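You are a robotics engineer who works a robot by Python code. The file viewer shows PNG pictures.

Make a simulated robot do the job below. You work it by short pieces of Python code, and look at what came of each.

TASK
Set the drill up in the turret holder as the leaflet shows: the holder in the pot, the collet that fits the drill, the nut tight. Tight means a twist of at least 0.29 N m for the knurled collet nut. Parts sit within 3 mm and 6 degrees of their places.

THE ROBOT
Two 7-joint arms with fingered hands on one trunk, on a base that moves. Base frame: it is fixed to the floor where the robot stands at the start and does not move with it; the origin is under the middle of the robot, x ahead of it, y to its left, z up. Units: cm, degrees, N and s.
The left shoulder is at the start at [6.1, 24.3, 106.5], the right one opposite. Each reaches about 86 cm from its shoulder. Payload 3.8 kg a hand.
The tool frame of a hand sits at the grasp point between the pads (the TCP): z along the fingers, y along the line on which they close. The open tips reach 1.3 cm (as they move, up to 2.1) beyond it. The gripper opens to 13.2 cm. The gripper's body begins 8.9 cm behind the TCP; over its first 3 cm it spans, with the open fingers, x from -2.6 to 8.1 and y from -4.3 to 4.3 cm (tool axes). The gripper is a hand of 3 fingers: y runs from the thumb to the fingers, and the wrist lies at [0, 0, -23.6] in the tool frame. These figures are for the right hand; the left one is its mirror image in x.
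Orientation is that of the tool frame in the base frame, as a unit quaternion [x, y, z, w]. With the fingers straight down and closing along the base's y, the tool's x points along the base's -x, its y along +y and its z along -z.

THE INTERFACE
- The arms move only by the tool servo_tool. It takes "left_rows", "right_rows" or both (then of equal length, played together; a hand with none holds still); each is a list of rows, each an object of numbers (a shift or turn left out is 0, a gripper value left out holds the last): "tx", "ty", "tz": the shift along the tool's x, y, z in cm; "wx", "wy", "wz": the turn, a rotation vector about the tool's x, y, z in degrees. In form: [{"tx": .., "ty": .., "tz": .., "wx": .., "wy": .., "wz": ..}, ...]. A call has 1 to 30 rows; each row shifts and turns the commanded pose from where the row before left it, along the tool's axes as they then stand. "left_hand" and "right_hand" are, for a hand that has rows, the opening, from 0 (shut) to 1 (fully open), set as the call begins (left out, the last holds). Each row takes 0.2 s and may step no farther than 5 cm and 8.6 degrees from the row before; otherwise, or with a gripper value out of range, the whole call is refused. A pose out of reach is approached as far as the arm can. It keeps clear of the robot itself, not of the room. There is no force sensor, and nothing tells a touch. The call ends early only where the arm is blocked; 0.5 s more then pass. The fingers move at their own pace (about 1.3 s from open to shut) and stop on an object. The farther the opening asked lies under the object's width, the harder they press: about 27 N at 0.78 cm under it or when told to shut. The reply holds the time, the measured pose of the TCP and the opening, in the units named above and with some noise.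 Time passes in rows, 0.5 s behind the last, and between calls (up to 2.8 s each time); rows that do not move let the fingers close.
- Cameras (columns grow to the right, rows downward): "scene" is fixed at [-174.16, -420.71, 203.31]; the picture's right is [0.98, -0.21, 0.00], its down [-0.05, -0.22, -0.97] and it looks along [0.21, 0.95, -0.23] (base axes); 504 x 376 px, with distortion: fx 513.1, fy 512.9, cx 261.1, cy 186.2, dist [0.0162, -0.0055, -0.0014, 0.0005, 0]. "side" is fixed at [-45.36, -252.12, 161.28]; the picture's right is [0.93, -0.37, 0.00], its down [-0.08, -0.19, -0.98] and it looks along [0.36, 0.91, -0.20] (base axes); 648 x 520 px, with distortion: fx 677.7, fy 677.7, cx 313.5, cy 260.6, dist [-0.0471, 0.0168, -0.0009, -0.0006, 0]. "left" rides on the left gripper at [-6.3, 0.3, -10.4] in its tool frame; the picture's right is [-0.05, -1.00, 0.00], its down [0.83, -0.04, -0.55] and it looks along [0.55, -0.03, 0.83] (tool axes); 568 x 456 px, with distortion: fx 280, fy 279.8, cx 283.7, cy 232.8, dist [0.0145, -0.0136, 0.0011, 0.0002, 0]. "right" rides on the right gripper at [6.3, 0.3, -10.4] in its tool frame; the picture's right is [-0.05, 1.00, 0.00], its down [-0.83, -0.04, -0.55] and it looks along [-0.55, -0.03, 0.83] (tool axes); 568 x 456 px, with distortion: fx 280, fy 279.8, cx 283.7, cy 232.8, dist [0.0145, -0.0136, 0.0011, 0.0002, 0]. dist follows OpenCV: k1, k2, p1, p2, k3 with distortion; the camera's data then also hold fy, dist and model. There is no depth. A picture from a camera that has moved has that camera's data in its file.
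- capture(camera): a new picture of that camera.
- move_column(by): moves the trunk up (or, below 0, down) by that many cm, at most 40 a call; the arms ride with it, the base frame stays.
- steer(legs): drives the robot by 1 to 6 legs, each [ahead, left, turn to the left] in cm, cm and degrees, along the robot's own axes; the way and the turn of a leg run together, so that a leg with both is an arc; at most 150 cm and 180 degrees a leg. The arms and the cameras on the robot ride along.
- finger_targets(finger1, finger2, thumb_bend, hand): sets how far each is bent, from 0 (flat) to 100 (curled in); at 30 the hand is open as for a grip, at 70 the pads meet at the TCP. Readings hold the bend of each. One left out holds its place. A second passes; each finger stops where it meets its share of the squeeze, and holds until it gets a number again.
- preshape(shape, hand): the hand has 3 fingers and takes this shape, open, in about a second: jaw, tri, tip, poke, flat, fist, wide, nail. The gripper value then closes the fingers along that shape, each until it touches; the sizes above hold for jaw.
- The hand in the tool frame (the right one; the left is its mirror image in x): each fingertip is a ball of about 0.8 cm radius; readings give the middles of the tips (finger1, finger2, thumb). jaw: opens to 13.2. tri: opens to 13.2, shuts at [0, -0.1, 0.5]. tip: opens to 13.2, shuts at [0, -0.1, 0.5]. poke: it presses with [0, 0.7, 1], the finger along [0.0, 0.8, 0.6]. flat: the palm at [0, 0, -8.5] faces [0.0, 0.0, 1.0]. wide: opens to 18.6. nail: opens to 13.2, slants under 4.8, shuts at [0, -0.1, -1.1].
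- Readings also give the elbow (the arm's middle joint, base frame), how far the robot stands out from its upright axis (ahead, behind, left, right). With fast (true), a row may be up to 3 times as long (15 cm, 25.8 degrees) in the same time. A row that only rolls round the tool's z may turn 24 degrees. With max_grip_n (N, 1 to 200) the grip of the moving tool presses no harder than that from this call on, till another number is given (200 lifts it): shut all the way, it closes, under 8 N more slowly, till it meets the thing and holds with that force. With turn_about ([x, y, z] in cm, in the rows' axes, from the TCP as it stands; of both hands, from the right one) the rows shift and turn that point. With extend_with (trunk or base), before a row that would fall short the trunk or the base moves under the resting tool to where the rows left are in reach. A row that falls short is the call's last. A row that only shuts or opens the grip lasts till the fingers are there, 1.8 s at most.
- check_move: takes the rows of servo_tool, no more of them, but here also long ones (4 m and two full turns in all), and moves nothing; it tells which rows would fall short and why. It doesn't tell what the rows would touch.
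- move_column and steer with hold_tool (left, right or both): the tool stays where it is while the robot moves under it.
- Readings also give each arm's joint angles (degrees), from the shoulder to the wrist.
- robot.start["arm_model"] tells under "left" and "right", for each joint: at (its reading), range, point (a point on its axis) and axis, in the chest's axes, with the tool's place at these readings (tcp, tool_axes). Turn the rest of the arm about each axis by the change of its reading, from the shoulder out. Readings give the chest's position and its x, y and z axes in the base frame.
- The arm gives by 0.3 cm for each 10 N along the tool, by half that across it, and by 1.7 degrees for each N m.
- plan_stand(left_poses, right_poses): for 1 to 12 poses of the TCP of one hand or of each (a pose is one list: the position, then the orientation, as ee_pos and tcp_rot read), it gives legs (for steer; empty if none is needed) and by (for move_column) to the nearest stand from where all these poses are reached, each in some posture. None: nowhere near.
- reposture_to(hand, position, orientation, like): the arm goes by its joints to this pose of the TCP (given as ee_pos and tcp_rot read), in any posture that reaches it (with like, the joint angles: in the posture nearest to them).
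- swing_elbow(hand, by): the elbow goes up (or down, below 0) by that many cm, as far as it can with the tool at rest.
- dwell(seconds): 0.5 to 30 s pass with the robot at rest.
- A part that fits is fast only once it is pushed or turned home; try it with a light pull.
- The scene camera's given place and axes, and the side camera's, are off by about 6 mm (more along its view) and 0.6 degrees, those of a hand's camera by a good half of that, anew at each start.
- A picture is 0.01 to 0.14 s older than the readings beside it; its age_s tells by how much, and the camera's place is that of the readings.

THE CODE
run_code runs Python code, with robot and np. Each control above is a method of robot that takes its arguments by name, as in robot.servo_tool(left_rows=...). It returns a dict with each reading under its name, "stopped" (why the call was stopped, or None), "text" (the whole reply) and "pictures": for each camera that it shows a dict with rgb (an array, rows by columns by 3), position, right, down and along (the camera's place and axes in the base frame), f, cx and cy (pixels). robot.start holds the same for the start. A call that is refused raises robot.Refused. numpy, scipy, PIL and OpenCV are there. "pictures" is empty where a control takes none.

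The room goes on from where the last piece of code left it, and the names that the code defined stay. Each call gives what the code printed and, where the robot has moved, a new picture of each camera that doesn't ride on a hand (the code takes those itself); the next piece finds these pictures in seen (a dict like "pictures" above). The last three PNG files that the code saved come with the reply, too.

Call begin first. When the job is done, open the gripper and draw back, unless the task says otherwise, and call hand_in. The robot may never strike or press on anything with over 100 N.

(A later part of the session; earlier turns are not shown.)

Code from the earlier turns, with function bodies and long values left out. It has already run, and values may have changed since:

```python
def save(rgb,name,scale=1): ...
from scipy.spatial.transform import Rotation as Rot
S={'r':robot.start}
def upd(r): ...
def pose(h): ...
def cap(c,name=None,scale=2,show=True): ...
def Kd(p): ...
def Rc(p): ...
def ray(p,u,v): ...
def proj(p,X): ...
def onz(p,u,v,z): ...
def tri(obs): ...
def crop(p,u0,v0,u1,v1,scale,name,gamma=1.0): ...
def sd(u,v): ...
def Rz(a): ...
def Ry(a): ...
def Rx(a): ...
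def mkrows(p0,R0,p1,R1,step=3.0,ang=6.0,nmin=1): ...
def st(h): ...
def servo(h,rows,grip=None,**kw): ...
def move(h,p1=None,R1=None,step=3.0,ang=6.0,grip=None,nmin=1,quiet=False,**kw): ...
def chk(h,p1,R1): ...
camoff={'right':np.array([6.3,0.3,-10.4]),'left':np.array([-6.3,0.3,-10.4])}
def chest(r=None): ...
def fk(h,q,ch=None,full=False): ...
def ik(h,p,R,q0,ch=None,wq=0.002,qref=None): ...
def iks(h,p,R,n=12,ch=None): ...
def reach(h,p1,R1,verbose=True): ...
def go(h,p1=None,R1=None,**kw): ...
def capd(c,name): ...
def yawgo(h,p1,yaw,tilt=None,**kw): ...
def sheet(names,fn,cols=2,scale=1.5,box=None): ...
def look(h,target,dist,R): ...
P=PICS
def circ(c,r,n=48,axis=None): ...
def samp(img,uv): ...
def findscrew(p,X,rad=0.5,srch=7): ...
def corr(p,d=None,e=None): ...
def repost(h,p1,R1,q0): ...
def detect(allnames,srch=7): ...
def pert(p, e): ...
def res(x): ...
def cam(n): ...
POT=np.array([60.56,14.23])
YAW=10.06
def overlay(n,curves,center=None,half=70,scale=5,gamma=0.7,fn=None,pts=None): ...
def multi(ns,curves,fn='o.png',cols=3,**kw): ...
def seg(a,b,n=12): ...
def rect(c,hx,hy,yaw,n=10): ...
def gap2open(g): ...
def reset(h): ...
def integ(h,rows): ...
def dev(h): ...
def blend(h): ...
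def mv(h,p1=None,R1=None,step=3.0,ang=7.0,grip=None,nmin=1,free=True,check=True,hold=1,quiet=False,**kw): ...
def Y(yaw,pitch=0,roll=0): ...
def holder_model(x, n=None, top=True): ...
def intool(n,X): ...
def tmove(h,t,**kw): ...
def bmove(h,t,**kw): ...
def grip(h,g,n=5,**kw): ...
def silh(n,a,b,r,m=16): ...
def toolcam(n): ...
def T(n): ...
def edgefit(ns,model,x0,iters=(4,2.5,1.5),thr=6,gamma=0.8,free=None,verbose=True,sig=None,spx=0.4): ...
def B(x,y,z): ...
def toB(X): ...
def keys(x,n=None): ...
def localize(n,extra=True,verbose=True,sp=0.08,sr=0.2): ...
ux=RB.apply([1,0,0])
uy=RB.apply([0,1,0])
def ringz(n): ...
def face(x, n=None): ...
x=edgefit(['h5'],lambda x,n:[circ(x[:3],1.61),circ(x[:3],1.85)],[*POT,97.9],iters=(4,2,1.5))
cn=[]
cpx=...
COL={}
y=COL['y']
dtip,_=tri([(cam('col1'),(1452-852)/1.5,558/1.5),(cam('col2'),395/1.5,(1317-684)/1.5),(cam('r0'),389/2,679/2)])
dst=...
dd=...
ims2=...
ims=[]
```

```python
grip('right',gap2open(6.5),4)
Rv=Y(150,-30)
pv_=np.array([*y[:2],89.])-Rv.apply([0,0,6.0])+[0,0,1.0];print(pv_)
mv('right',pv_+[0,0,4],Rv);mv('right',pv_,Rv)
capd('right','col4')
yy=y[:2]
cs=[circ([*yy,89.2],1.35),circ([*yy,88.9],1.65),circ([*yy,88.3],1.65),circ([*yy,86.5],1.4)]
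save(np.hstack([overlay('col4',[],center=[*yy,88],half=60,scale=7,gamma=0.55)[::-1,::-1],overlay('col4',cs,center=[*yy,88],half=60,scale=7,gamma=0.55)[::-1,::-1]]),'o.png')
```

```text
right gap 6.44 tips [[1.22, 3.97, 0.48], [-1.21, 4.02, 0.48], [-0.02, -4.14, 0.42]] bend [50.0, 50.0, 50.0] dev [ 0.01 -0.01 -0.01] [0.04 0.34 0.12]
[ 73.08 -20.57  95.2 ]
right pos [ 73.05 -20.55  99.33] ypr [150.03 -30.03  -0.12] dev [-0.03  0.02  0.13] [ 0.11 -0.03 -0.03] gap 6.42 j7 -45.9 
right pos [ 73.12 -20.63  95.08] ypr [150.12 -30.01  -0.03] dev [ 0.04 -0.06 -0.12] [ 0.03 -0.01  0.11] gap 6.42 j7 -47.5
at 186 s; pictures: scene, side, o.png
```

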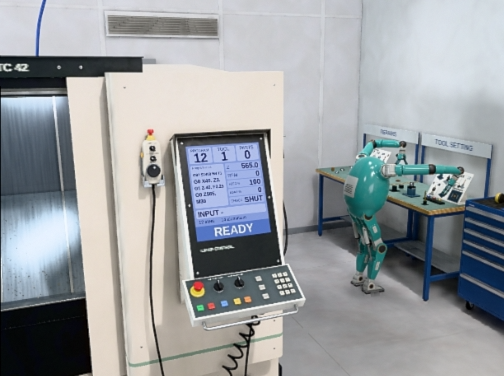

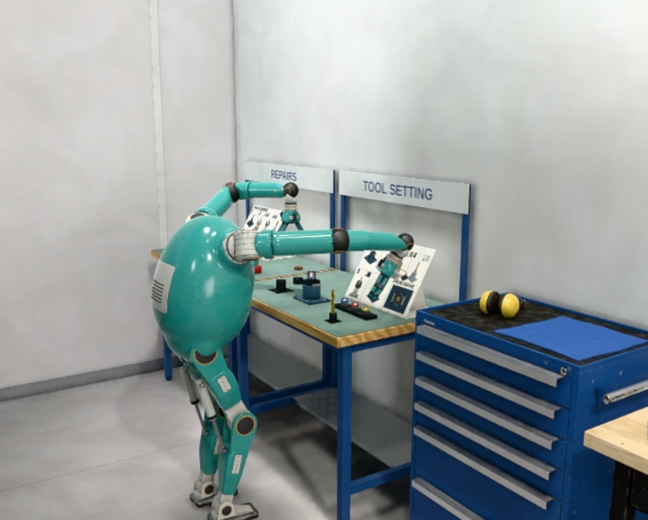

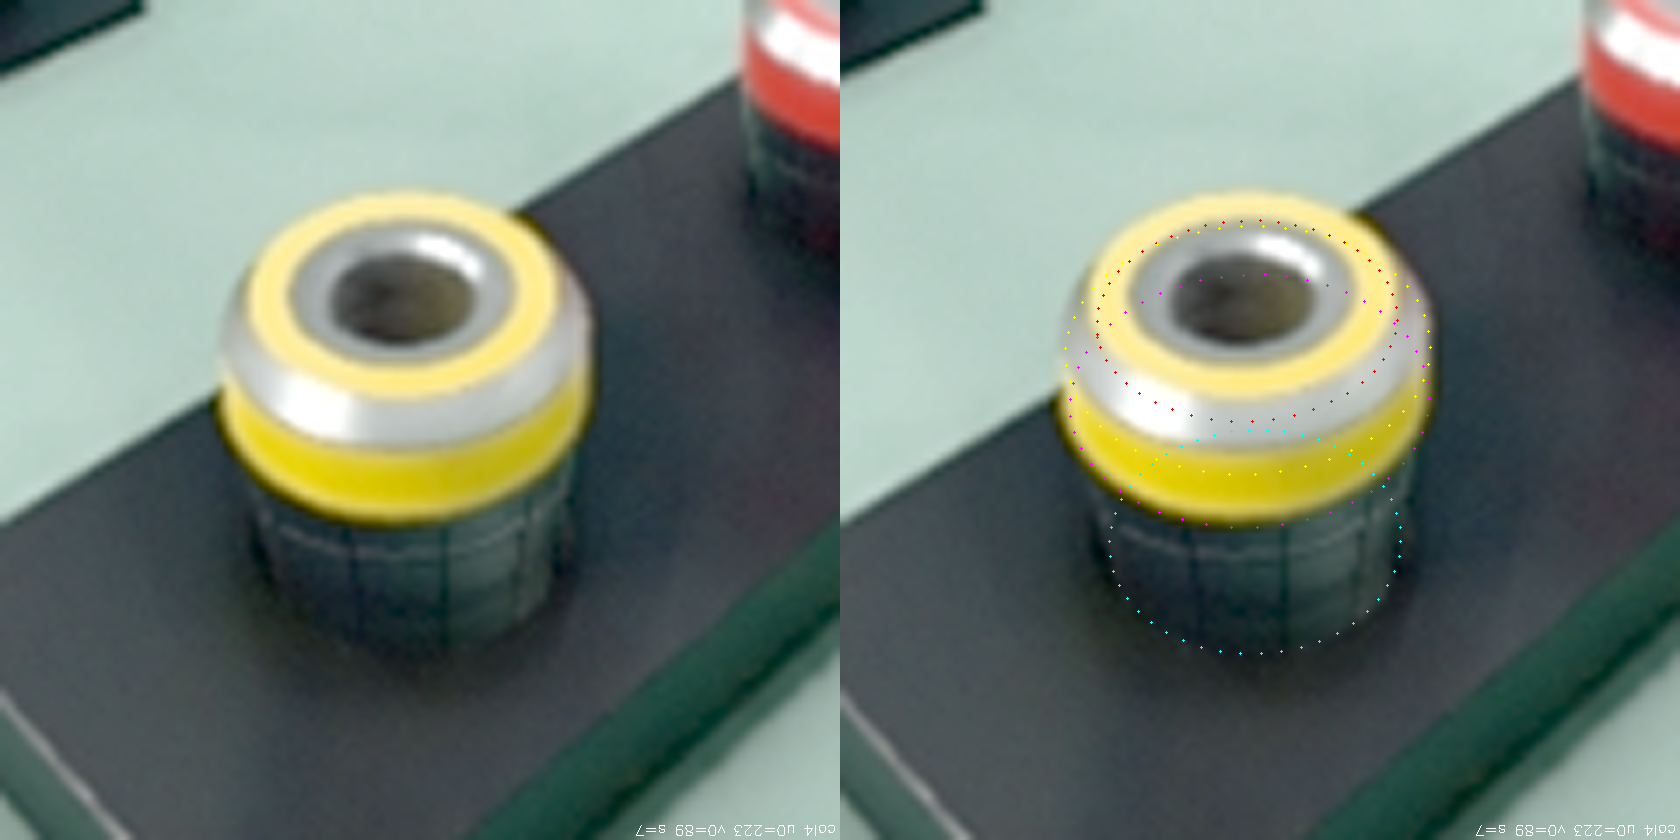

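```python
yc=edgefit(cn+['col4'],lambda x,n:[circ(x[:3],x[3],32),circ(x[:3],x[4],32)],[*yy,89.42,1.37,1.0],iters=(2.5,2,1.5))
YC=yc[:2]
mv('right',[*YC,99],Y(140))
mv('right',[*YC,97],Y(100))
grip('right',gap2open(5.5),3)
mv('right',[*YC,93],Y(100))
capd('right','c0')
def cring(n,x0,it=(5,3,1.5),**kw): return edgefit([n],lambda x,n:[circ(x[:3],yc[3],32),circ(x[:3],yc[4],32)],x0,iters=it,**kw)
x=cring(T('c0'),[0,0,93-yc[2]])
save(overlay('T_c0',[circ(x,yc[3]),circ(x,yc[4])],half=130,scale=3.5),'o.png')
```

```text
fit [ 70.4  -19.04  89.42   1.38   1.03] n 232 med 0.33
right pos [ 70.2  -18.93  99.03] ypr [140.01   0.15   0.07] dev [-0.2   0.11  0.03] [-0.15 -0.07  0.01] gap 6.42 j7 -5.1 
right pos [ 70.33 -18.97  96.97] ypr [99.98  0.16  0.01] dev [-0.07  0.07 -0.03] [-0.16 -0.01 -0.02] gap 6.42 j7 34.7 
right gap 5.52 tips [[1.19, 3.49, 0.57], [-1.23, 3.52, 0.52], [-0.01, -3.57, 0.43]] bend [54.0, 54.0, 53.0] dev [-0.01  0.02  0.02] [-0.08 -0.01  0.15]
right pos [ 70.46 -19.11  93.07] ypr [100.14   0.16   0.01] dev [ 0.06 -0.07  0.07] [-0.16 -0.01  0.14] gap 5.55 j7 35.2 
fit [-0.13 -0.04  3.6 ] n 63 med 0.1
at 192 s; pictures: scene, side, o.png
```

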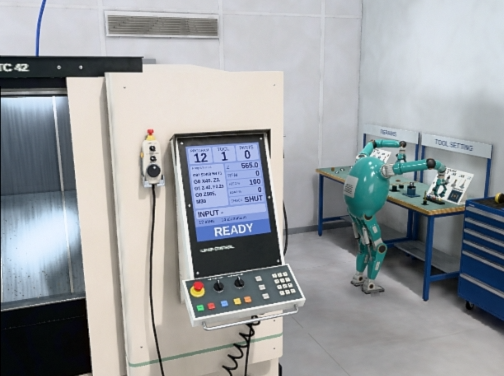

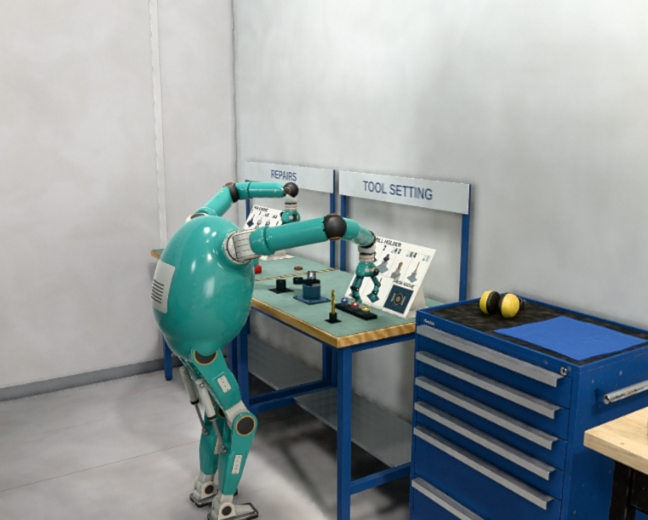

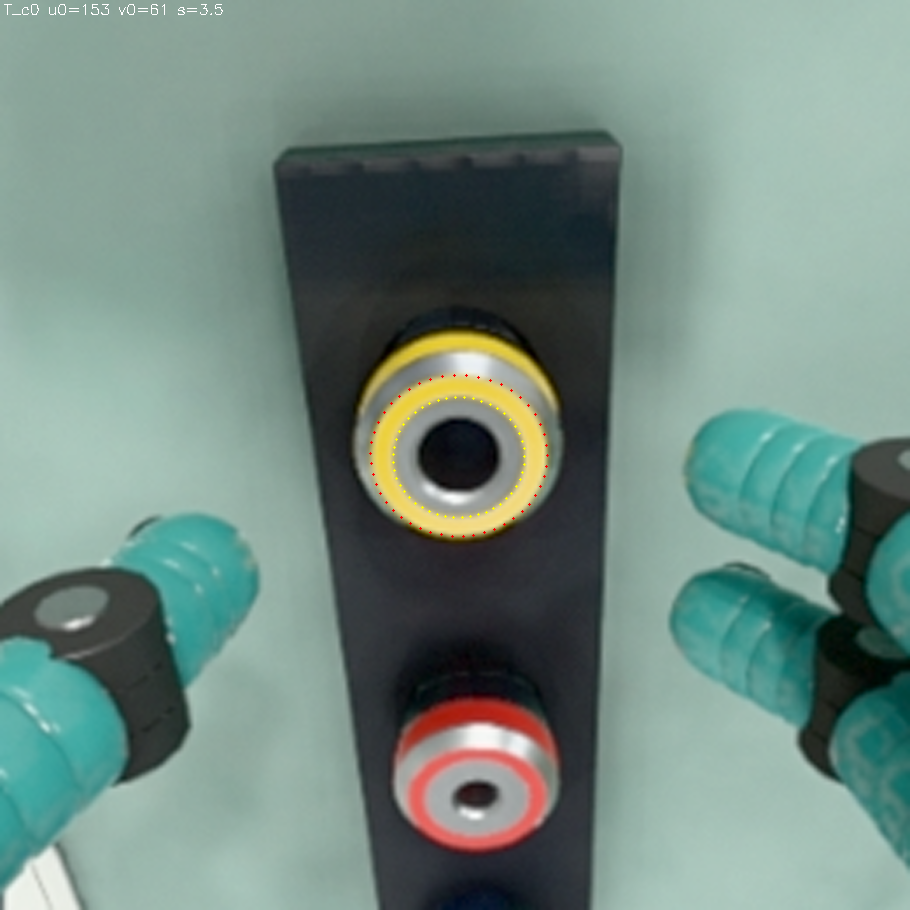

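```python
def remount():
    for h in ['left','right']:
        ns=[];seen_=[]
        for n in P:
            if 'tool' in P[n] and P[n]['cam']==h and not n.startswith('T_'):
                q=P[n]['tool'][0]
                if not any(np.linalg.norm(q-s_)<0.3 and (P[n]['tool'][1]*r_.inv()).magnitude()<0.05 for s_,r_ in seen_): ns.append(n);seen_.append(P[n]['tool'])
        pos=np.array([toolcam(n)['position'] for n in ns]);Rs=Rot.from_matrix([Rc(toolcam(n)) for n in ns])
        print(h,len(ns),pos.mean(0),pos.std(0))
        m=pos.mean(0);m=np.clip(m,camoff[h]-0.05,camoff[h]+0.05)
        globals()['MOUNT_'+h]=(m,Rs.mean().as_matrix())
remount()
x=cring(T('c0'),[0,0,93-yc[2]])
tmove('right',[x[0],x[1]-0.1,0])
bmove('right',[0,0,-3.0],step=1)
capd('right','c1');x=cring(T('c1'),[0,0.1,0.6])
tmove('right',[x[0],x[1]-0.1,x[2]+0.22],step=0.5)
capd('right','c2');x=cring(T('c2'),[0,0.1,-0.22])
grip('right',gap2open(3.9),2)
grip('right',0,6,max_grip_n=12)
capd('right','c3');x=cring(T('c3'),[0,0.1,-0.22])
sheet(['c2','c3'],'a.png',2,2.5,box=(120,90,460,360))
```

```text
left 21 [ -6.32   0.38 -10.36] [0.07 0.1  0.09]
right 18 [  6.25   0.31 -10.48] [0.14 0.12 0.07]
fit [-0.03 -0.09  3.61] n 63 med 0.1
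right pos [ 70.61 -19.07  93.07] ypr [99.98  0.16  0.01] dev [ 0.   -0.06  0.04] [-0.1  -0.01 -0.07] gap 5.55 j7 35.1 
right pos [ 70.73 -19.05  89.97] ypr [99.98  0.24  0.1 ] dev [ 0.12 -0.02 -0.07] [-0.16  0.07 -0.05] gap 5.55 j7 35.4 
fit [0.01 0.2  0.55] n 64 med 0.17
right pos [ 70.69 -19.09  89.35] ypr [100.14   0.16   0.01] dev [ 0.14 -0.03  0.1 ] [-0.04 -0.02  0.12] gap 5.55 j7 35.7 
fit [ 0.06  0.11 -0.15] n 64 med 0.14
right gap 3.86 tips [[1.16, 2.7, 0.61], [-1.19, 2.81, 0.54], [-0.07, -2.92, 0.45]] bend [58.0, 58.0, 58.0] dev [ 0.1  -0.03  0.08] [-0.03 -0.02  0.1 ]
right gap 2.45 tips [[1.23, 2.12, 0.61], [-1.18, 2.11, 0.56], [-0.01, -2.12, 0.46]] bend [62.0, 63.0, 63.0] dev [ 0.11 -0.03  0.06] [-0.03 -0.02  0.1 ]
fit [ 0.1   0.16 -0.2 ] n 64 med 0.2
at 199 s; pictures: scene, side, a.png
```

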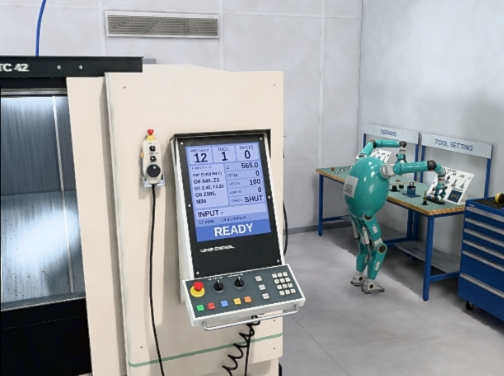

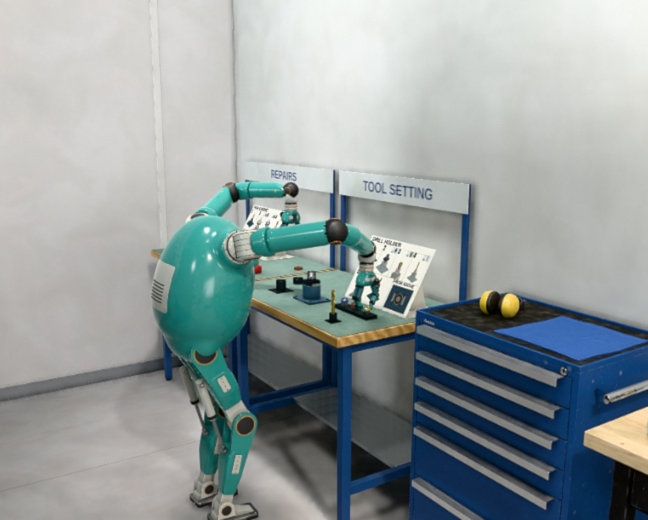

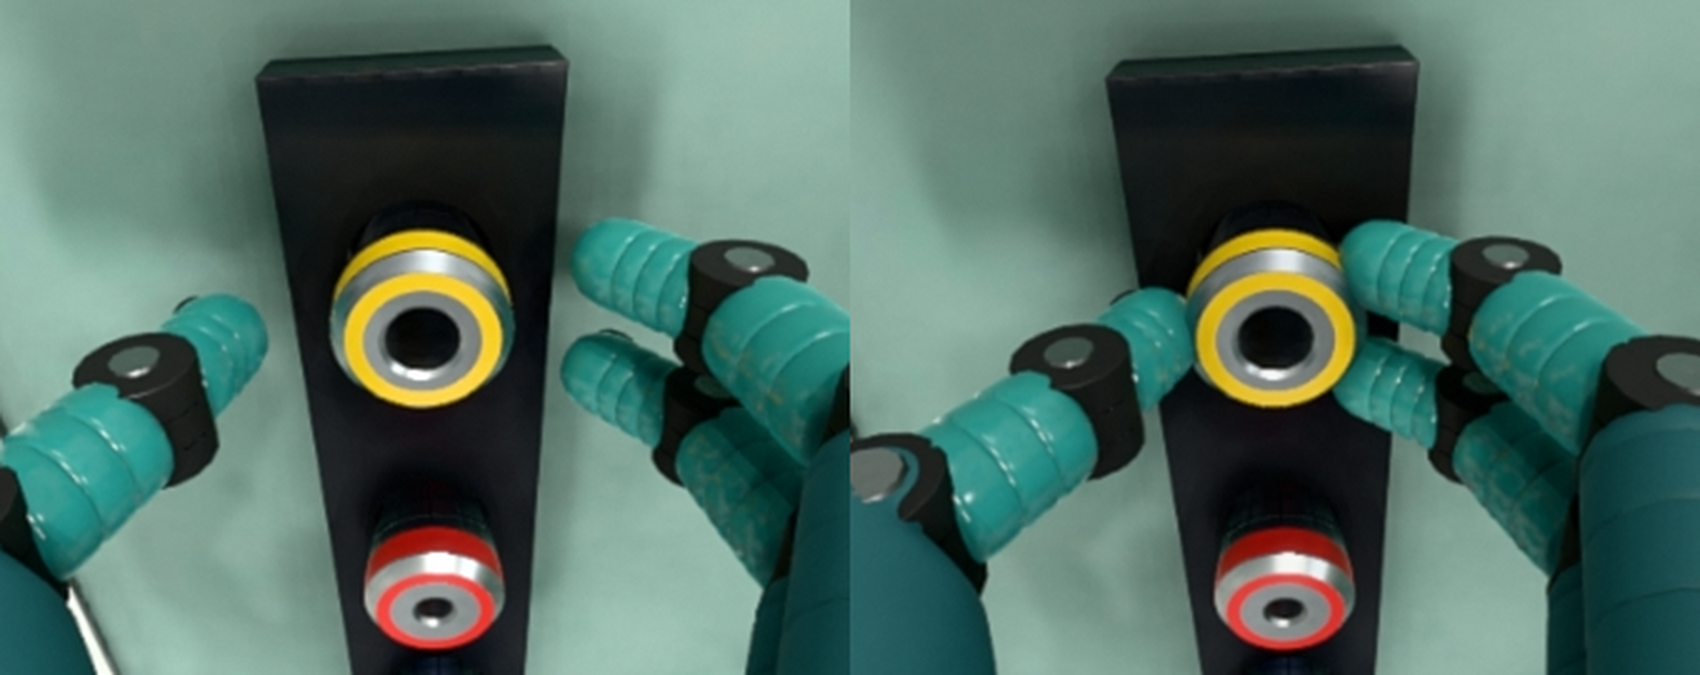

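```python
bmove('right',[0,0,2],step=0.5,check=False)
capd('right','c4');x=cring(T('c4'),[0.1,0.15,-0.22])
bmove('right',[0,0,6],step=1.0,check=False)
bmove('right',[0,0,8],step=2.0)
capd('right','c5');x=cring(T('c5'),[0.1,0.15,-0.22])
RobsL=Y(100,38)
pobsL=B(0,22.5,105.5)-RobsL.apply(camoff['left']);print(pobsL)
mv('left',pobsL+[0,1,5],RobsL);mv('left',pobsL,RobsL)
capd('left','ol0');localize('ol0')
sheet(['c5','ol0'],'a.png',2,1.5)
```

```text
right pos [ 70.56 -19.05  91.25] ypr [100.14   0.16   0.01] dev [-0.02  0.01 -0.03] [-0.03 -0.02  0.1 ] gap 2.38 j7 35.5 
fit [ 0.1   0.18 -0.18] n 64 med 0.22
right pos [ 70.64 -19.16  97.36] ypr [100.14   0.16   0.01] dev [ 0.06 -0.1   0.09] [-0.03 -0.01  0.08] gap 2.41 j7 34.0 
right pos [ 70.55 -19.08 105.31] ypr [99.98  0.16  0.01] dev [-0.05  0.02  0.01] [-0.02 -0.01 -0.09] gap 2.41 j7 32.5 
fit [ 0.12  0.18 -0.19] n 64 med 0.19
[ 58.9   25.24 101.18]
left pos [ 58.84  26.31 106.04] ypr [99.85 37.93 -0.05] dev [-0.06  0.07 -0.14] [ 0.08 -0.02 -0.13] gap 13.17 j7 40.5 
left pos [ 58.94  25.24 101.09] ypr [99.73 37.75 -0.1 ] dev [ 0.04 -0.   -0.09] [ 0.26 -0.03 -0.2 ] gap 13.17 j7 39.7 
ol0 screws [1, 2] e [ 0.04  0.02 -0.02  0.04 -0.07  0.02] res [ 0.03 -0.02 -0.01 -0.  ]
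at 207 s; pictures: scene, side, a.png
```

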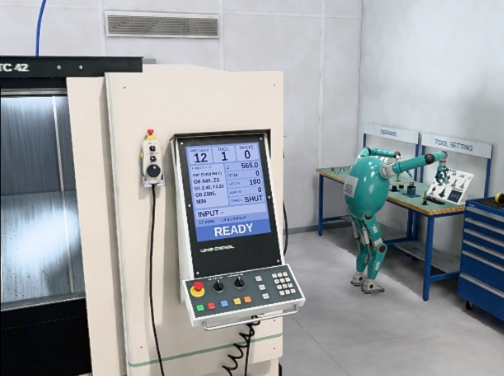

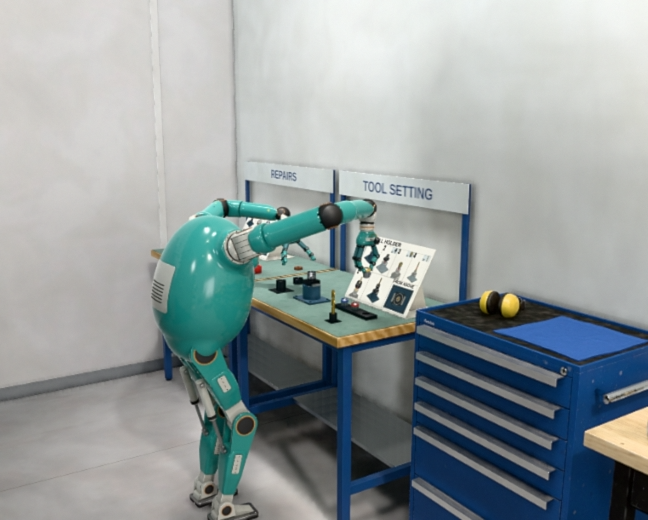

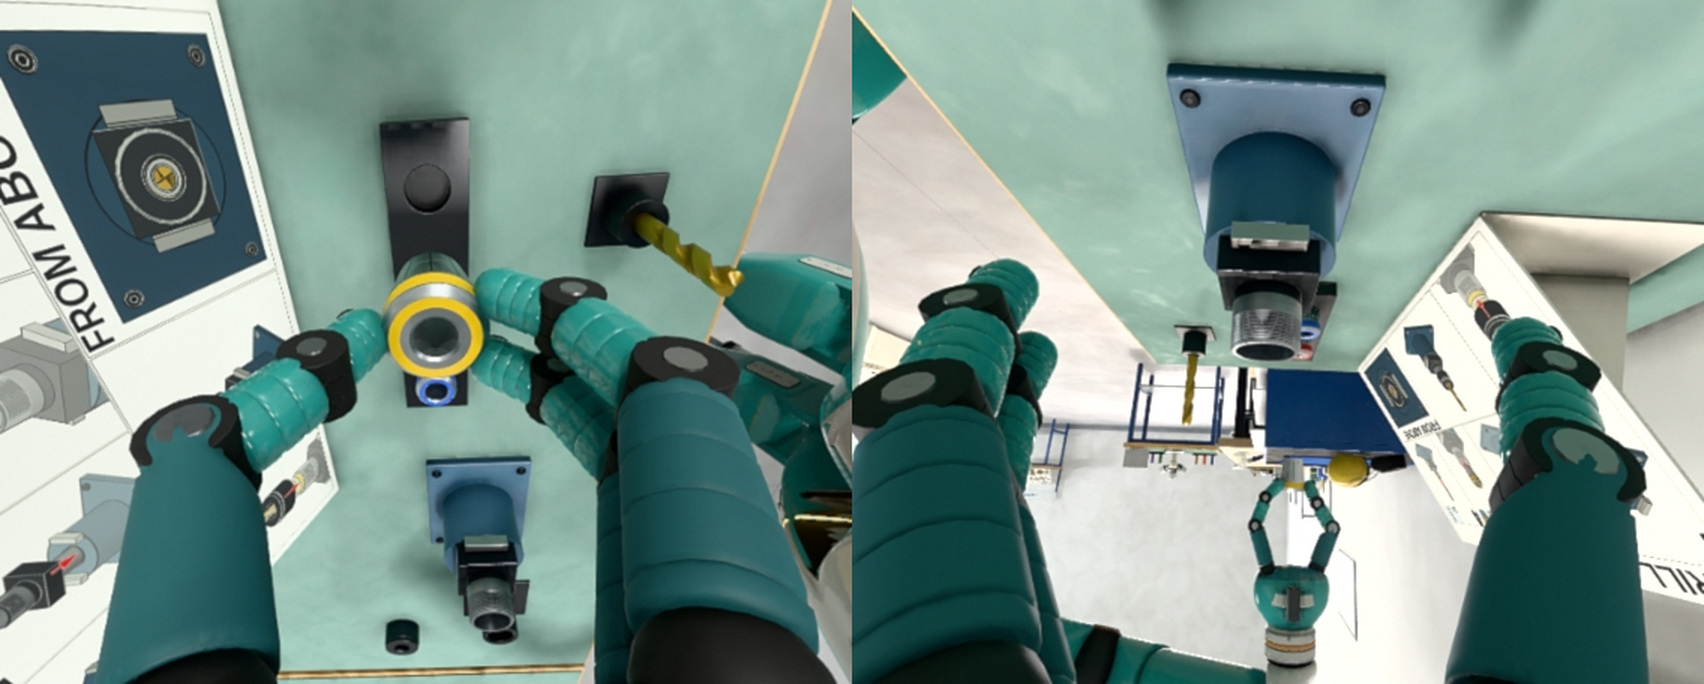

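```python
R100=Y(100.06)
off=R100.apply([0.11,0.18,0])
mv('right',np.r_[POT,105.5]-off,R100,step=2.5)
mv('right',np.r_[POT,103.0]-off,R100,step=1.0)
capd('right','c6');localize('c6');capd('left','ol1');localize('ol1')
x=cring('c6',[*POT,103.2]);print(toB(x))
xh=edgefit(['ol1'],lambda x,n:[circ(x[:3],1.61)]+silh(n,[x[0],x[1],97.6],[x[0],x[1],95],x[3]),[*POT,97.95,2.0],iters=(3,2,1.5),sig=[1,0.05,1,1]);print(toB(xh[:3]))
cs=[circ([*POT,97.95],1.61),circ(x,1.38)]+silh('ol1',np.array(x)-[0,0,1.1],np.array(x)-[0,0,4],1.4)
save(np.hstack([overlay('ol1',cs,center=[*POT,100],half=70,scale=6,gamma=0.8)[::-1,::-1],overlay('c6',cs[:2],center=[*POT,100],half=70,scale=6,gamma=0.8)]),'o.png')
```

```text
right pos [ 60.51  14.32 105.51] ypr [99.98  0.    0.  ] dev [-0.21 -0.05  0.01] [-0.   -0.   -0.08] gap 2.4 j7 69.4 
right pos [ 60.84  14.47 102.94] ypr [100.14  -0.09   0.07] dev [ 0.12  0.1  -0.06] [0.07 0.09 0.08] gap 2.4 j7 69.9 
c6 screws [0, 2, 3] e [ 0.02  0.05  0.03  0.08 -0.05  0.04] res [ 0.02  0.05  0.05  0.03 -0.09 -0.03]
ol1 screws [1, 2] e [ 0.04  0.02 -0.02  0.03 -0.04  0.06] res [ 0.03  0.02  0.   -0.04]
fit [ 60.68  14.31 103.26] n 64 med 0.28
[  0.13   0.05 103.26]
fit [60.57 14.18 97.77  2.  ] n 75 med 0.21
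[ 0.01 -0.05 97.77]
at 213 s; pictures: scene, side, o.png
```

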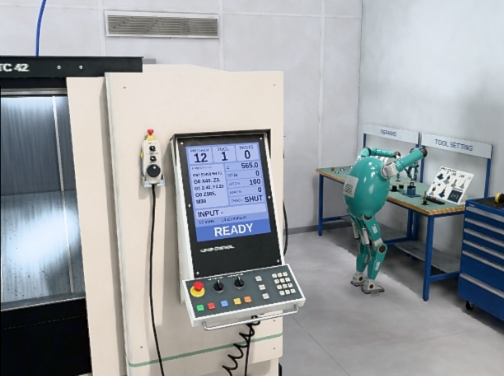

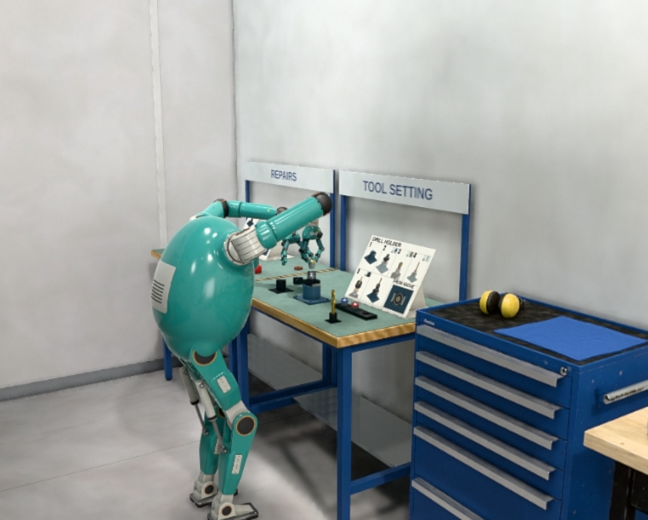

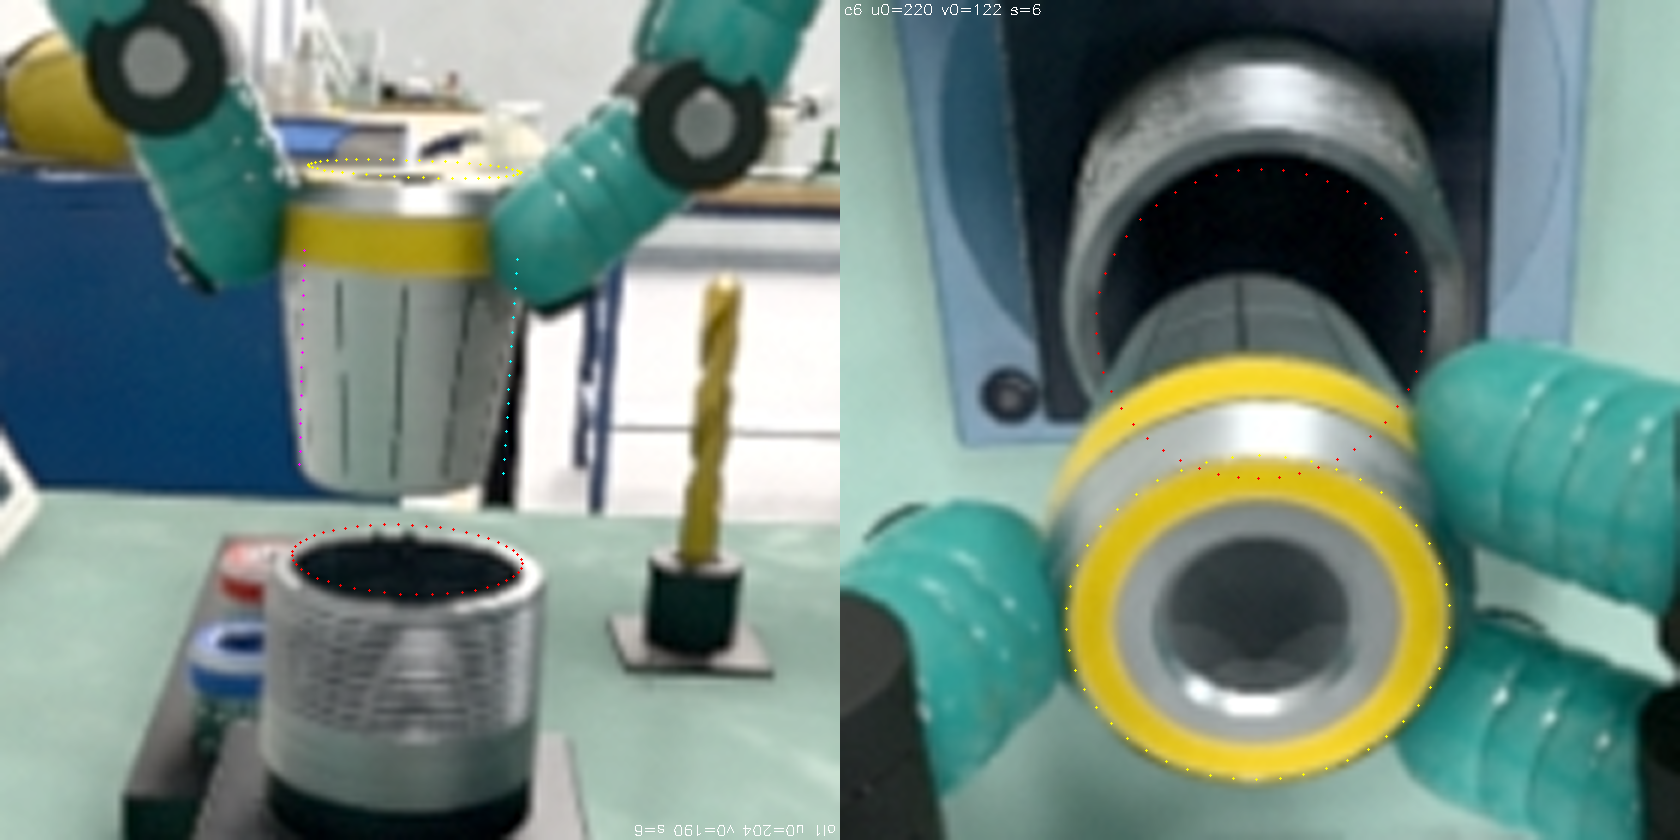

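```python
def arc(c,r,a0,a1,n=24):
    a=np.radians(np.linspace(a0,a1,n)+YAW);return np.array(c)+np.c_[r*np.cos(a),r*np.sin(a),0*a]
def hm(x,n):
    if P[n]['cam']=='left': return [circ(x[:3],x[3])]+silh(n,[x[0],x[1],97.5],[x[0],x[1],95],x[4])
    return [arc(x[:3],x[3],-190,10)]
xh=edgefit(['ol1','c6'],hm,[*POT,97.8,1.62,2.0],iters=(3,2,1.5));print('holder',toB(xh[:3]))
def cone(n,a,b,ra,rb,m=14):
    s1=silh(n,a,b,ra,m);s2=silh(n,a,b,rb,m);t=np.linspace(0,1,m)[:,None]
    return [s1[i]*(1-t)+s2[i]*t for i in range(2)]
def cm(x,n):
    c=np.array(x[:3])
    if P[n]['cam']=='left': return cone(n,c-[0,0,1.7],c-[0,0,3.7]+ux*x[7],x[5],x[6])+[arc(c-[0,0,0.35],1.7,50,130,12),arc(c-[0,0,1.1],1.7,50,130,12)]
    return [circ(c,x[3],32),circ(c,x[4],32)]
xc=edgefit(['ol1','c6'],cm,[x[0],x[1],103.15,1.38,1.03,1.58,1.35,0],iters=(3,2,1.5));print('collet',toB(xc[:3]))
save(np.hstack([overlay('ol1',cm(xc,'ol1')+hm(xh,'ol1'),center=[*POT,100],half=70,scale=6,gamma=0.8)[::-1,::-1],overlay('c6',cm(xc,'c6')+hm(xh,'c6'),center=[*POT,100],half=70,scale=6,gamma=0.8)]),'o.png')
```

```text
fit [60.58 14.11 97.75  1.59  2.  ] n 99 med 0.17
holder [-0.   -0.12 97.75]
fit [ 60.68  14.34 103.21   1.38   1.06   1.64   1.5   -0.08] n 113 med 0.17
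collet [  0.13   0.09 103.21]
at 213 s; pictures: o.png
```

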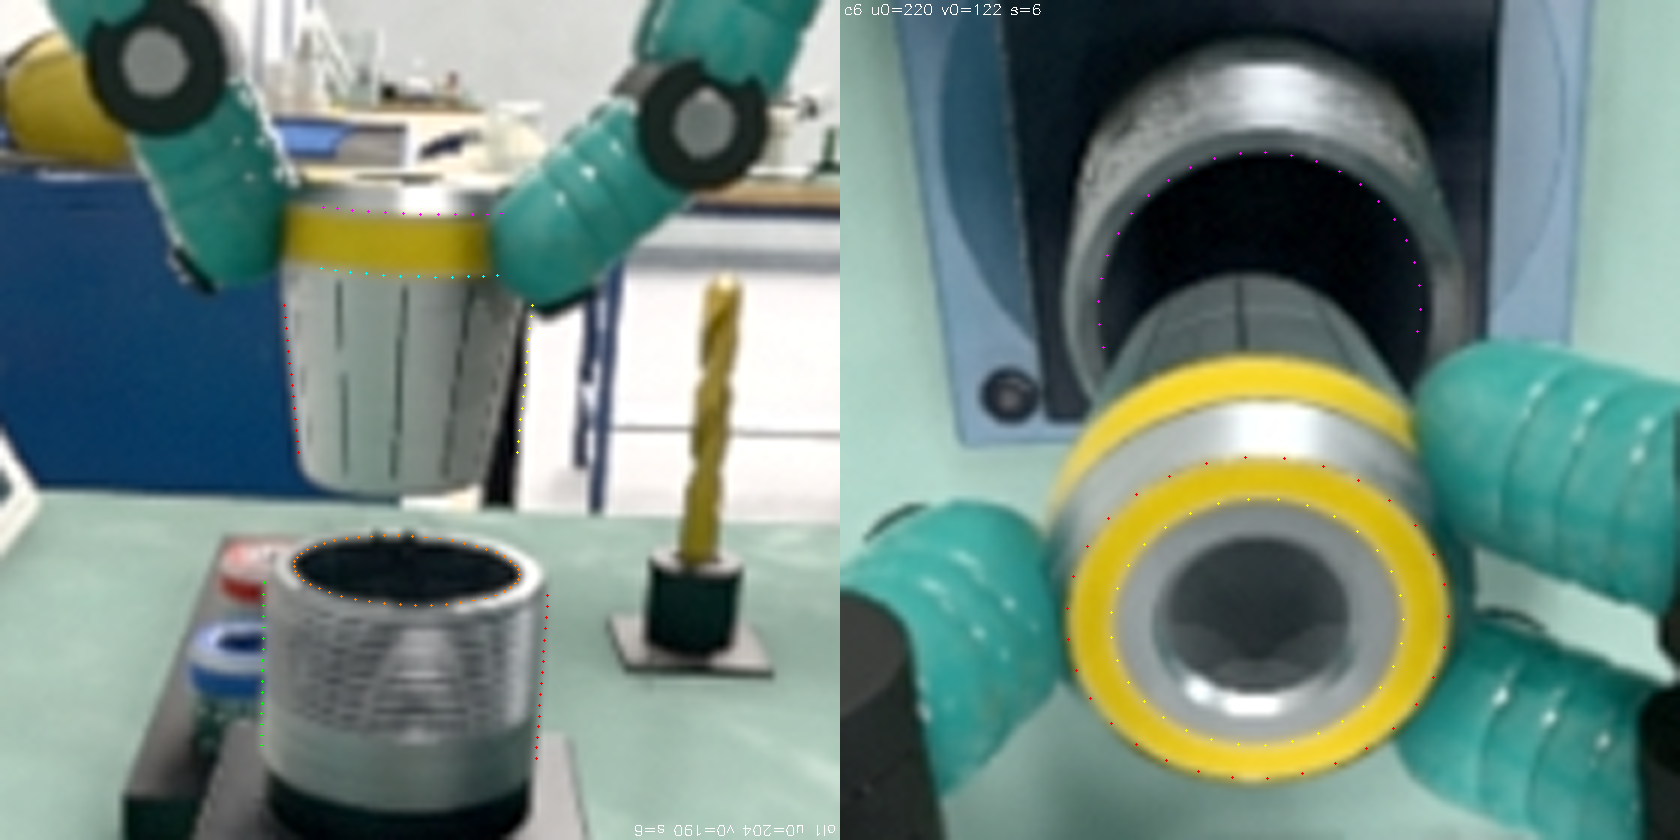

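```python
bmove('right',-0.19*ux-0.15*uy,free=False)
tot=0
for dz in [1.5,1.0,0.6,0.3,0.2]:
    bmove('right',[0,0,-dz],step=0.4,free=False,check=False);tot+=dz
    capd('right','tmp');rz=cring(T('tmp'),[0.12,0.18,-0.19],verbose=False);print('  tot',round(tot,2),'in tool',rz)
    if dev('right')[0][2]>0.25 or rz[2]<-0.3: print('resistance');break
capd('right','c7');localize('c7');capd('left','ol2');localize('ol2')
save(np.hstack([overlay('ol2',[],center=[*POT,98.5],half=60,scale=7,gamma=0.8)[::-1,::-1],overlay('c7',[],center=[*POT,98.5],half=70,scale=6,gamma=0.8)]),'o.png')
```

```text
right pos [ 60.72  14.2  103.  ] ypr [99.98  0.    0.  ] dev [ 0.1  -0.04  0.03] [-0.03 -0.04 -0.11] gap 2.4 j7 70.2 
right pos [ 60.7   14.41 101.52] ypr [99.98  0.    0.  ] dev [0.08 0.17 0.05] [-0.03 -0.04 -0.11] gap 2.4 j7 70.8 
  tot 1.5 in tool [ 0.13  0.14 -0.18]
right pos [ 60.73  14.34 100.6 ] ypr [99.98  0.    0.  ] dev [0.11 0.1  0.13] [-0.03 -0.04 -0.11] gap 2.4 j7 71.1 
  tot 2.5 in tool [ 0.12  0.14 -0.18]
right pos [60.71 14.41 99.85] ypr [99.98 -0.09  0.07] dev [ 0.09  0.17 -0.02] [ 0.04  0.05 -0.11] gap 2.4 j7 71.3 
  tot 3.1 in tool [ 0.13  0.14 -0.19]
right pos [60.68 14.32 99.58] ypr [99.98 -0.09  0.07] dev [0.06 0.08 0.01] [ 0.04  0.05 -0.11] gap 2.43 j7 71.4 
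  tot 3.4 in tool [ 0.14  0.11 -0.18]
right pos [60.72 14.3  99.53] ypr [99.98  0.    0.  ] dev [0.1  0.06 0.16] [-0.03 -0.04 -0.11] gap 2.43 j7 71.4 
  tot 3.6 in tool [ 0.14  0.11 -0.18]
c7 screws [0, 3] e [ 0.1   0.    0.04 -0.02 -0.15  0.01] res [ 0.04  0.03 -0.11 -0.02]
ol2 screws [1, 2] e [ 0.04  0.02 -0.02  0.04 -0.05  0.04] res [ 0.03  0.   -0.   -0.02]
at 221 s; pictures: scene, side, o.png
```

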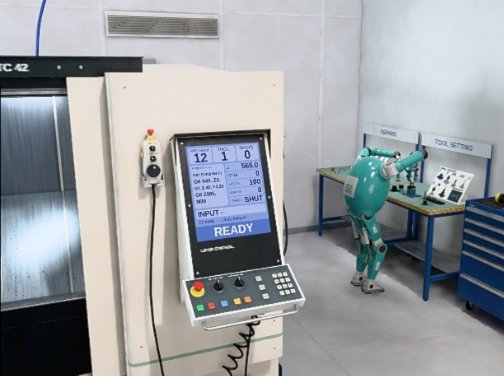

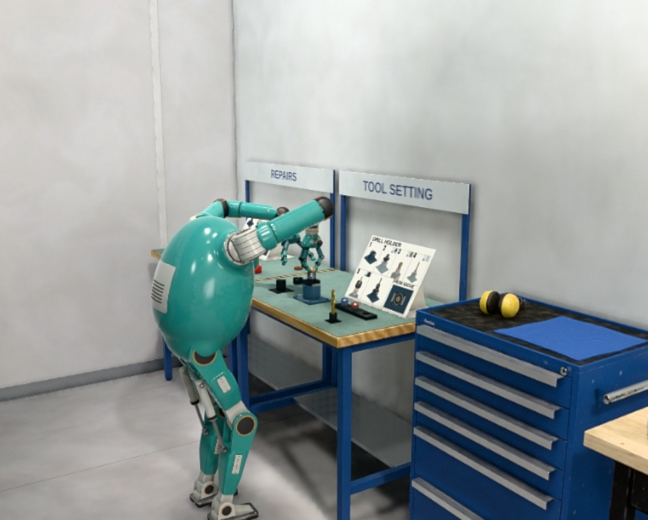

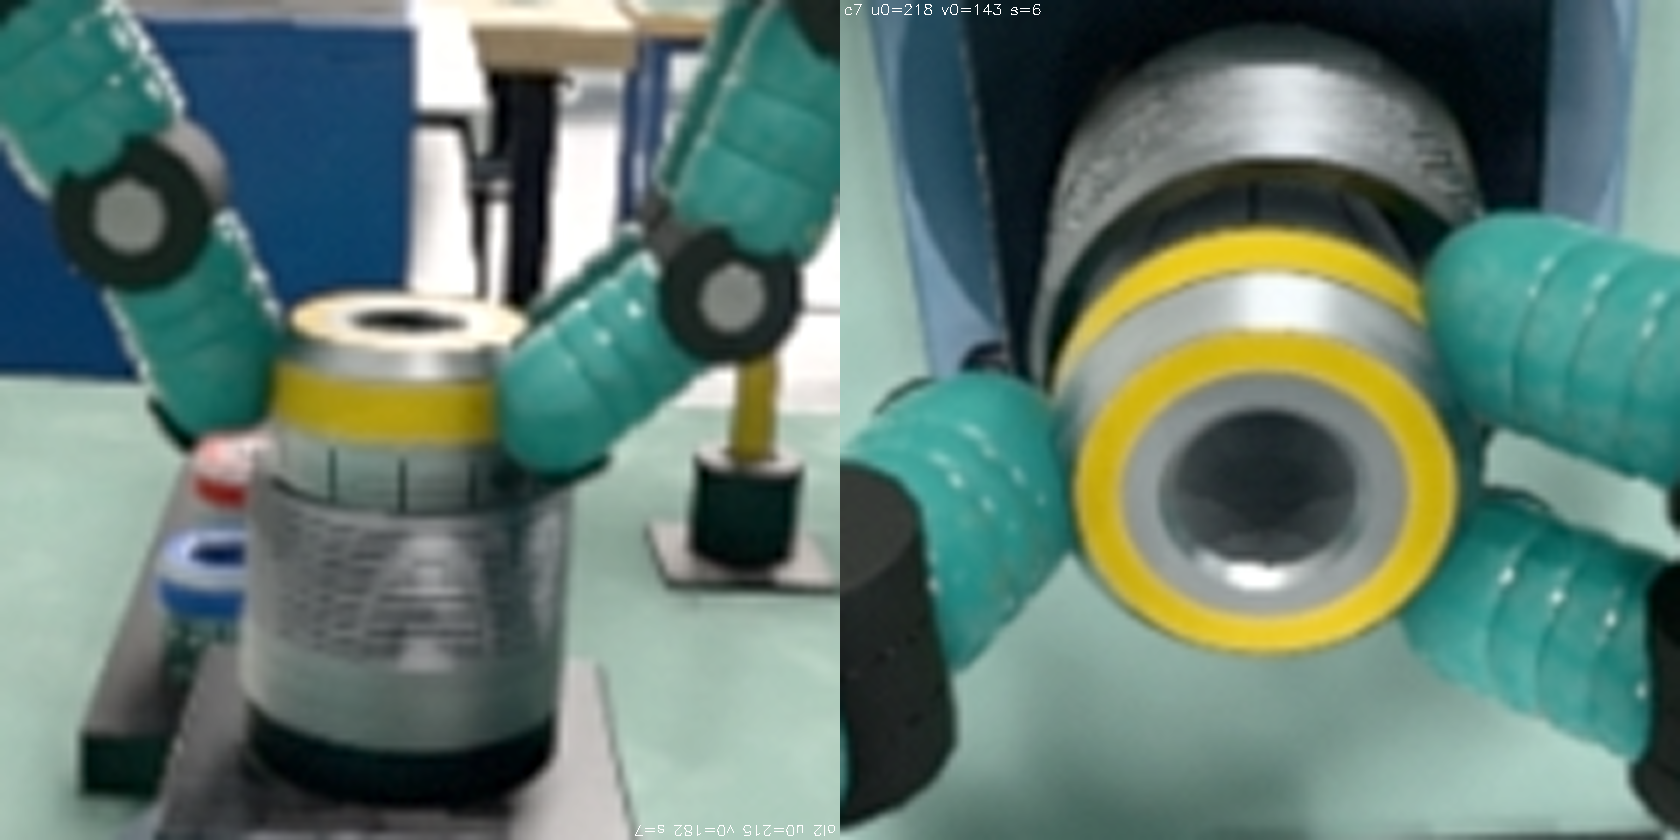

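```python
for dz in [0.2,0.2,0.2]:
    bmove('right',[0,0,-dz],step=0.2,free=False,check=False);tot+=dz
    capd('right','tmp');rz=cring(T('tmp'),[0.12,0.12,-0.19],verbose=False);print('  tot',round(tot,2),'in tool',rz,S['r']['right_fingertips'])
    if dev('right')[0][2]>0.25 or rz[2]<-0.3: print('resistance');break
capd('right','c8');localize('c8');capd('left','ol3');localize('ol3')
save(np.hstack([overlay('ol3',[],center=[*POT,98.5],half=60,scale=7,gamma=0.8)[::-1,::-1],overlay('c8',[],center=[*POT,98.5],half=70,scale=6,gamma=0.8)]),'o.png')
```

```text
right pos [60.75 14.26 99.26] ypr [99.98  0.    0.  ] dev [0.13 0.02 0.09] [-0.03 -0.04 -0.11] gap 2.43 j7 71.5 
  tot 3.8 in tool [ 0.14  0.11 -0.18] [[1.12, 2.02, 0.45], [-1.22, 1.74, 0.47], [-0.01, -2.12, 0.46]]
right pos [60.72 14.26 99.22] ypr [99.98 -0.09  0.07] dev [0.1  0.02 0.25] [ 0.04  0.05 -0.11] gap 2.45 j7 71.4 
  tot 4.0 in tool [ 0.13  0.09 -0.19] [[1.12, 2.02, 0.45], [-1.22, 1.74, 0.47], [-0.01, -2.12, 0.46]]
resistance
c8 screws [0, 3] e [ 0.01  0.    0.04 -0.02 -0.01 -0.14] res [ 0.07  0.09 -0.08 -0.08]
ol3 screws [1, 2] e [-0.03  0.01 -0.04  0.04  0.02 -0.04] res [ 0.03 -0.04 -0.05  0.01]
at 224 s; pictures: scene, side, o.png
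```

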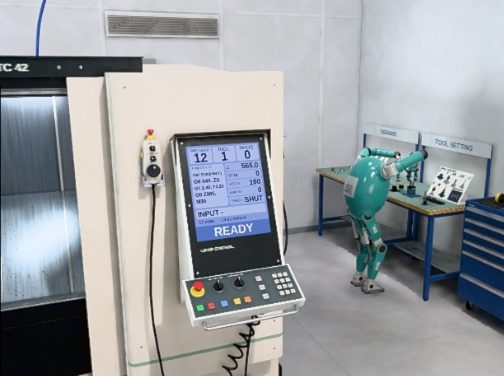

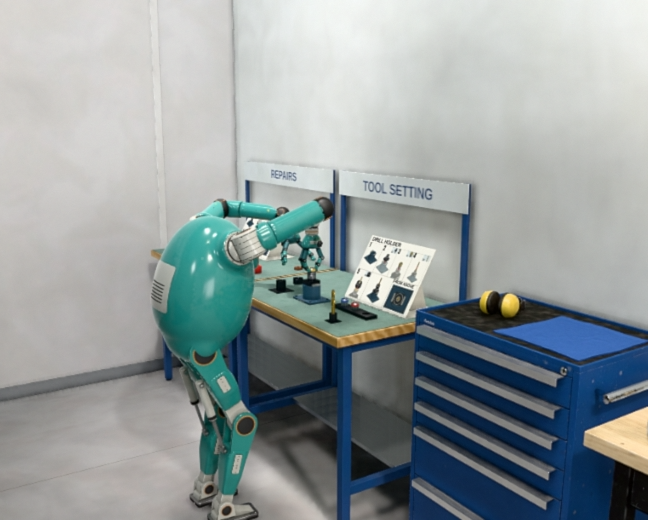

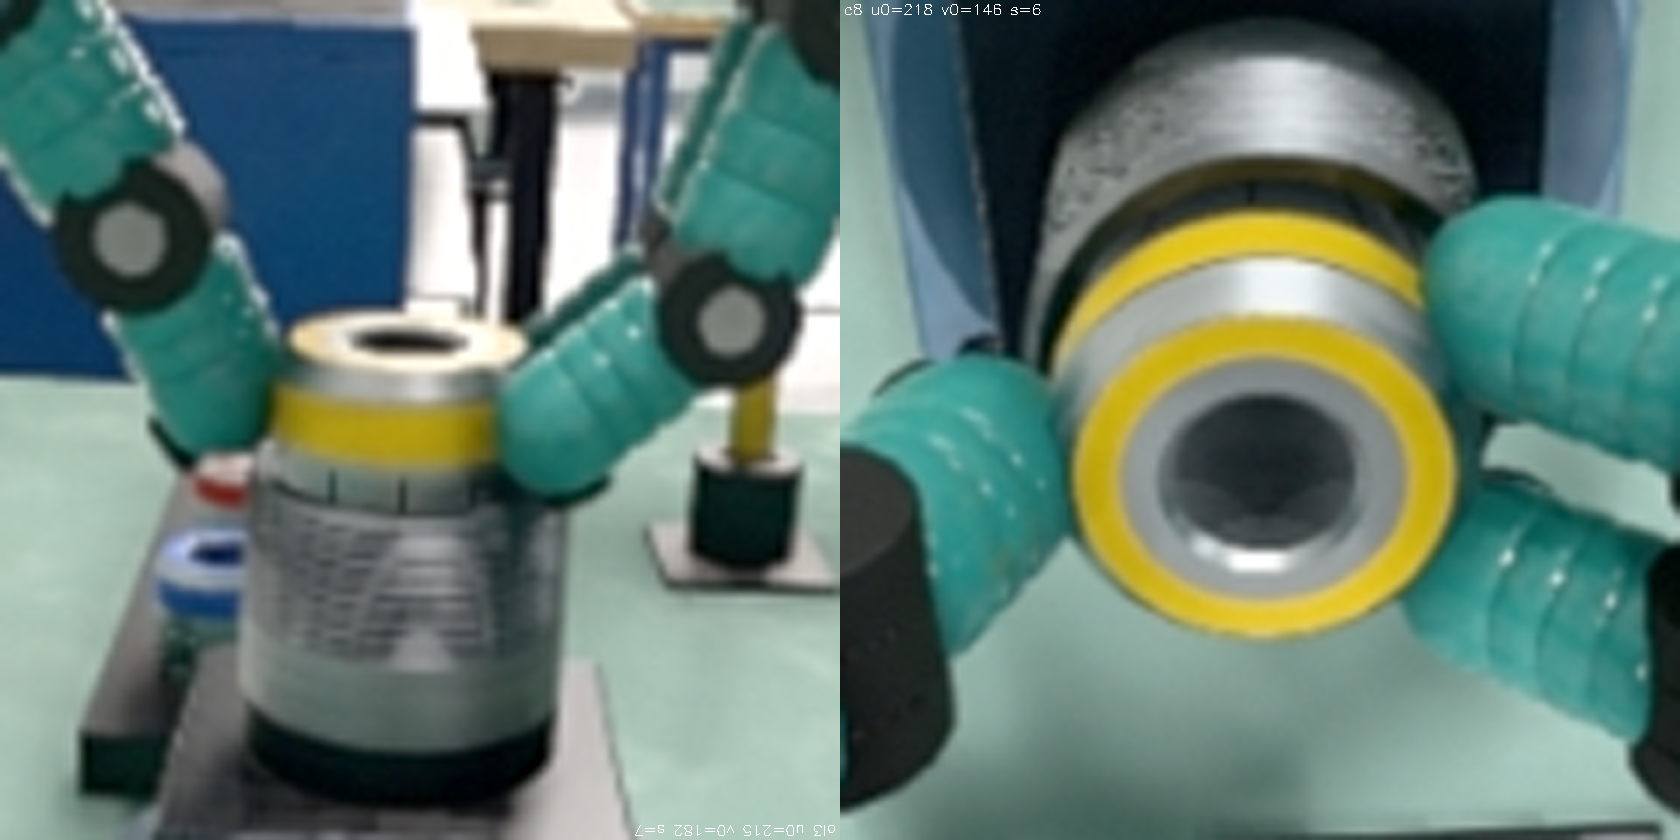

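```python
bmove('right',[0,0,0.1],free=False,check=False)
grip('right',gap2open(3.3),4)
grip('right',gap2open(5.5),3)
bmove('right',[0,0,3],step=1.0)
capd('right','c9');localize('c9');capd('left','ol4');localize('ol4')
def cm2(x,n):
    c=np.array(x[:3])
    if P[n]['cam']=='left': return [arc(c-[0,0,0.35],1.7,30,150,12),circ(c,1.38,32)]
    return [circ(c,1.38,32),circ(c,1.05,32)]
xc=edgefit(['ol4','c9'],cm2,[*POT,99.0],iters=(5,3,2,1.5));print('collet',toB(xc[:3]))
save(np.hstack([overlay('ol4',cm2(xc,'ol4'),center=[*POT,98.5],half=60,scale=7,gamma=0.8)[::-1,::-1],overlay('c9',cm2(xc,'c9'),center=[*POT,98.5],half=70,scale=6,gamma=0.8)]),'o.png')
```

```text
right pos [60.68 14.24 99.22] ypr [99.98 -0.1   0.24] dev [0.06 0.   0.15] [ 0.03  0.21 -0.11] gap 2.54 j7 71.4 
right gap 3.17 tips [[1.18, 2.35, 0.57], [-1.21, 2.39, 0.47], [0.0, -2.53, 0.4]] bend [60.0, 60.0, 61.0] dev [ 0.1  -0.03  0.1 ] [ 0.04  0.05 -0.11]
right gap 5.4 tips [[1.25, 3.51, 0.47], [-1.24, 3.48, 0.48], [0.01, -3.64, 0.42]] bend [53.0, 54.0, 54.0] dev [ 0.1  -0.03  0.09] [ 0.04  0.05 -0.11]
right pos [ 60.55  14.42 102.16] ypr [99.98 -0.16 -0.01] dev [-0.07  0.18  0.09] [ 0.13 -0.02 -0.11] gap 5.41 j7 70.2 
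c9 screws [0, 1, 3] e [-0.08 -0.01  0.08 -0.01  0.17  0.03] res [ 0.08 -0.08  0.05  0.11 -0.06  0.03]
ol4 screws [1, 2] e [-0.02  0.01 -0.05  0.04  0.05  0.  ] res [ 0.06 -0.   -0.07 -0.04]
fit [60.59 14.15 99.  ] n 101 med 0.22
collet [ 0.01 -0.08 99.  ]
at 230 s; pictures: scene, side, o.png
```

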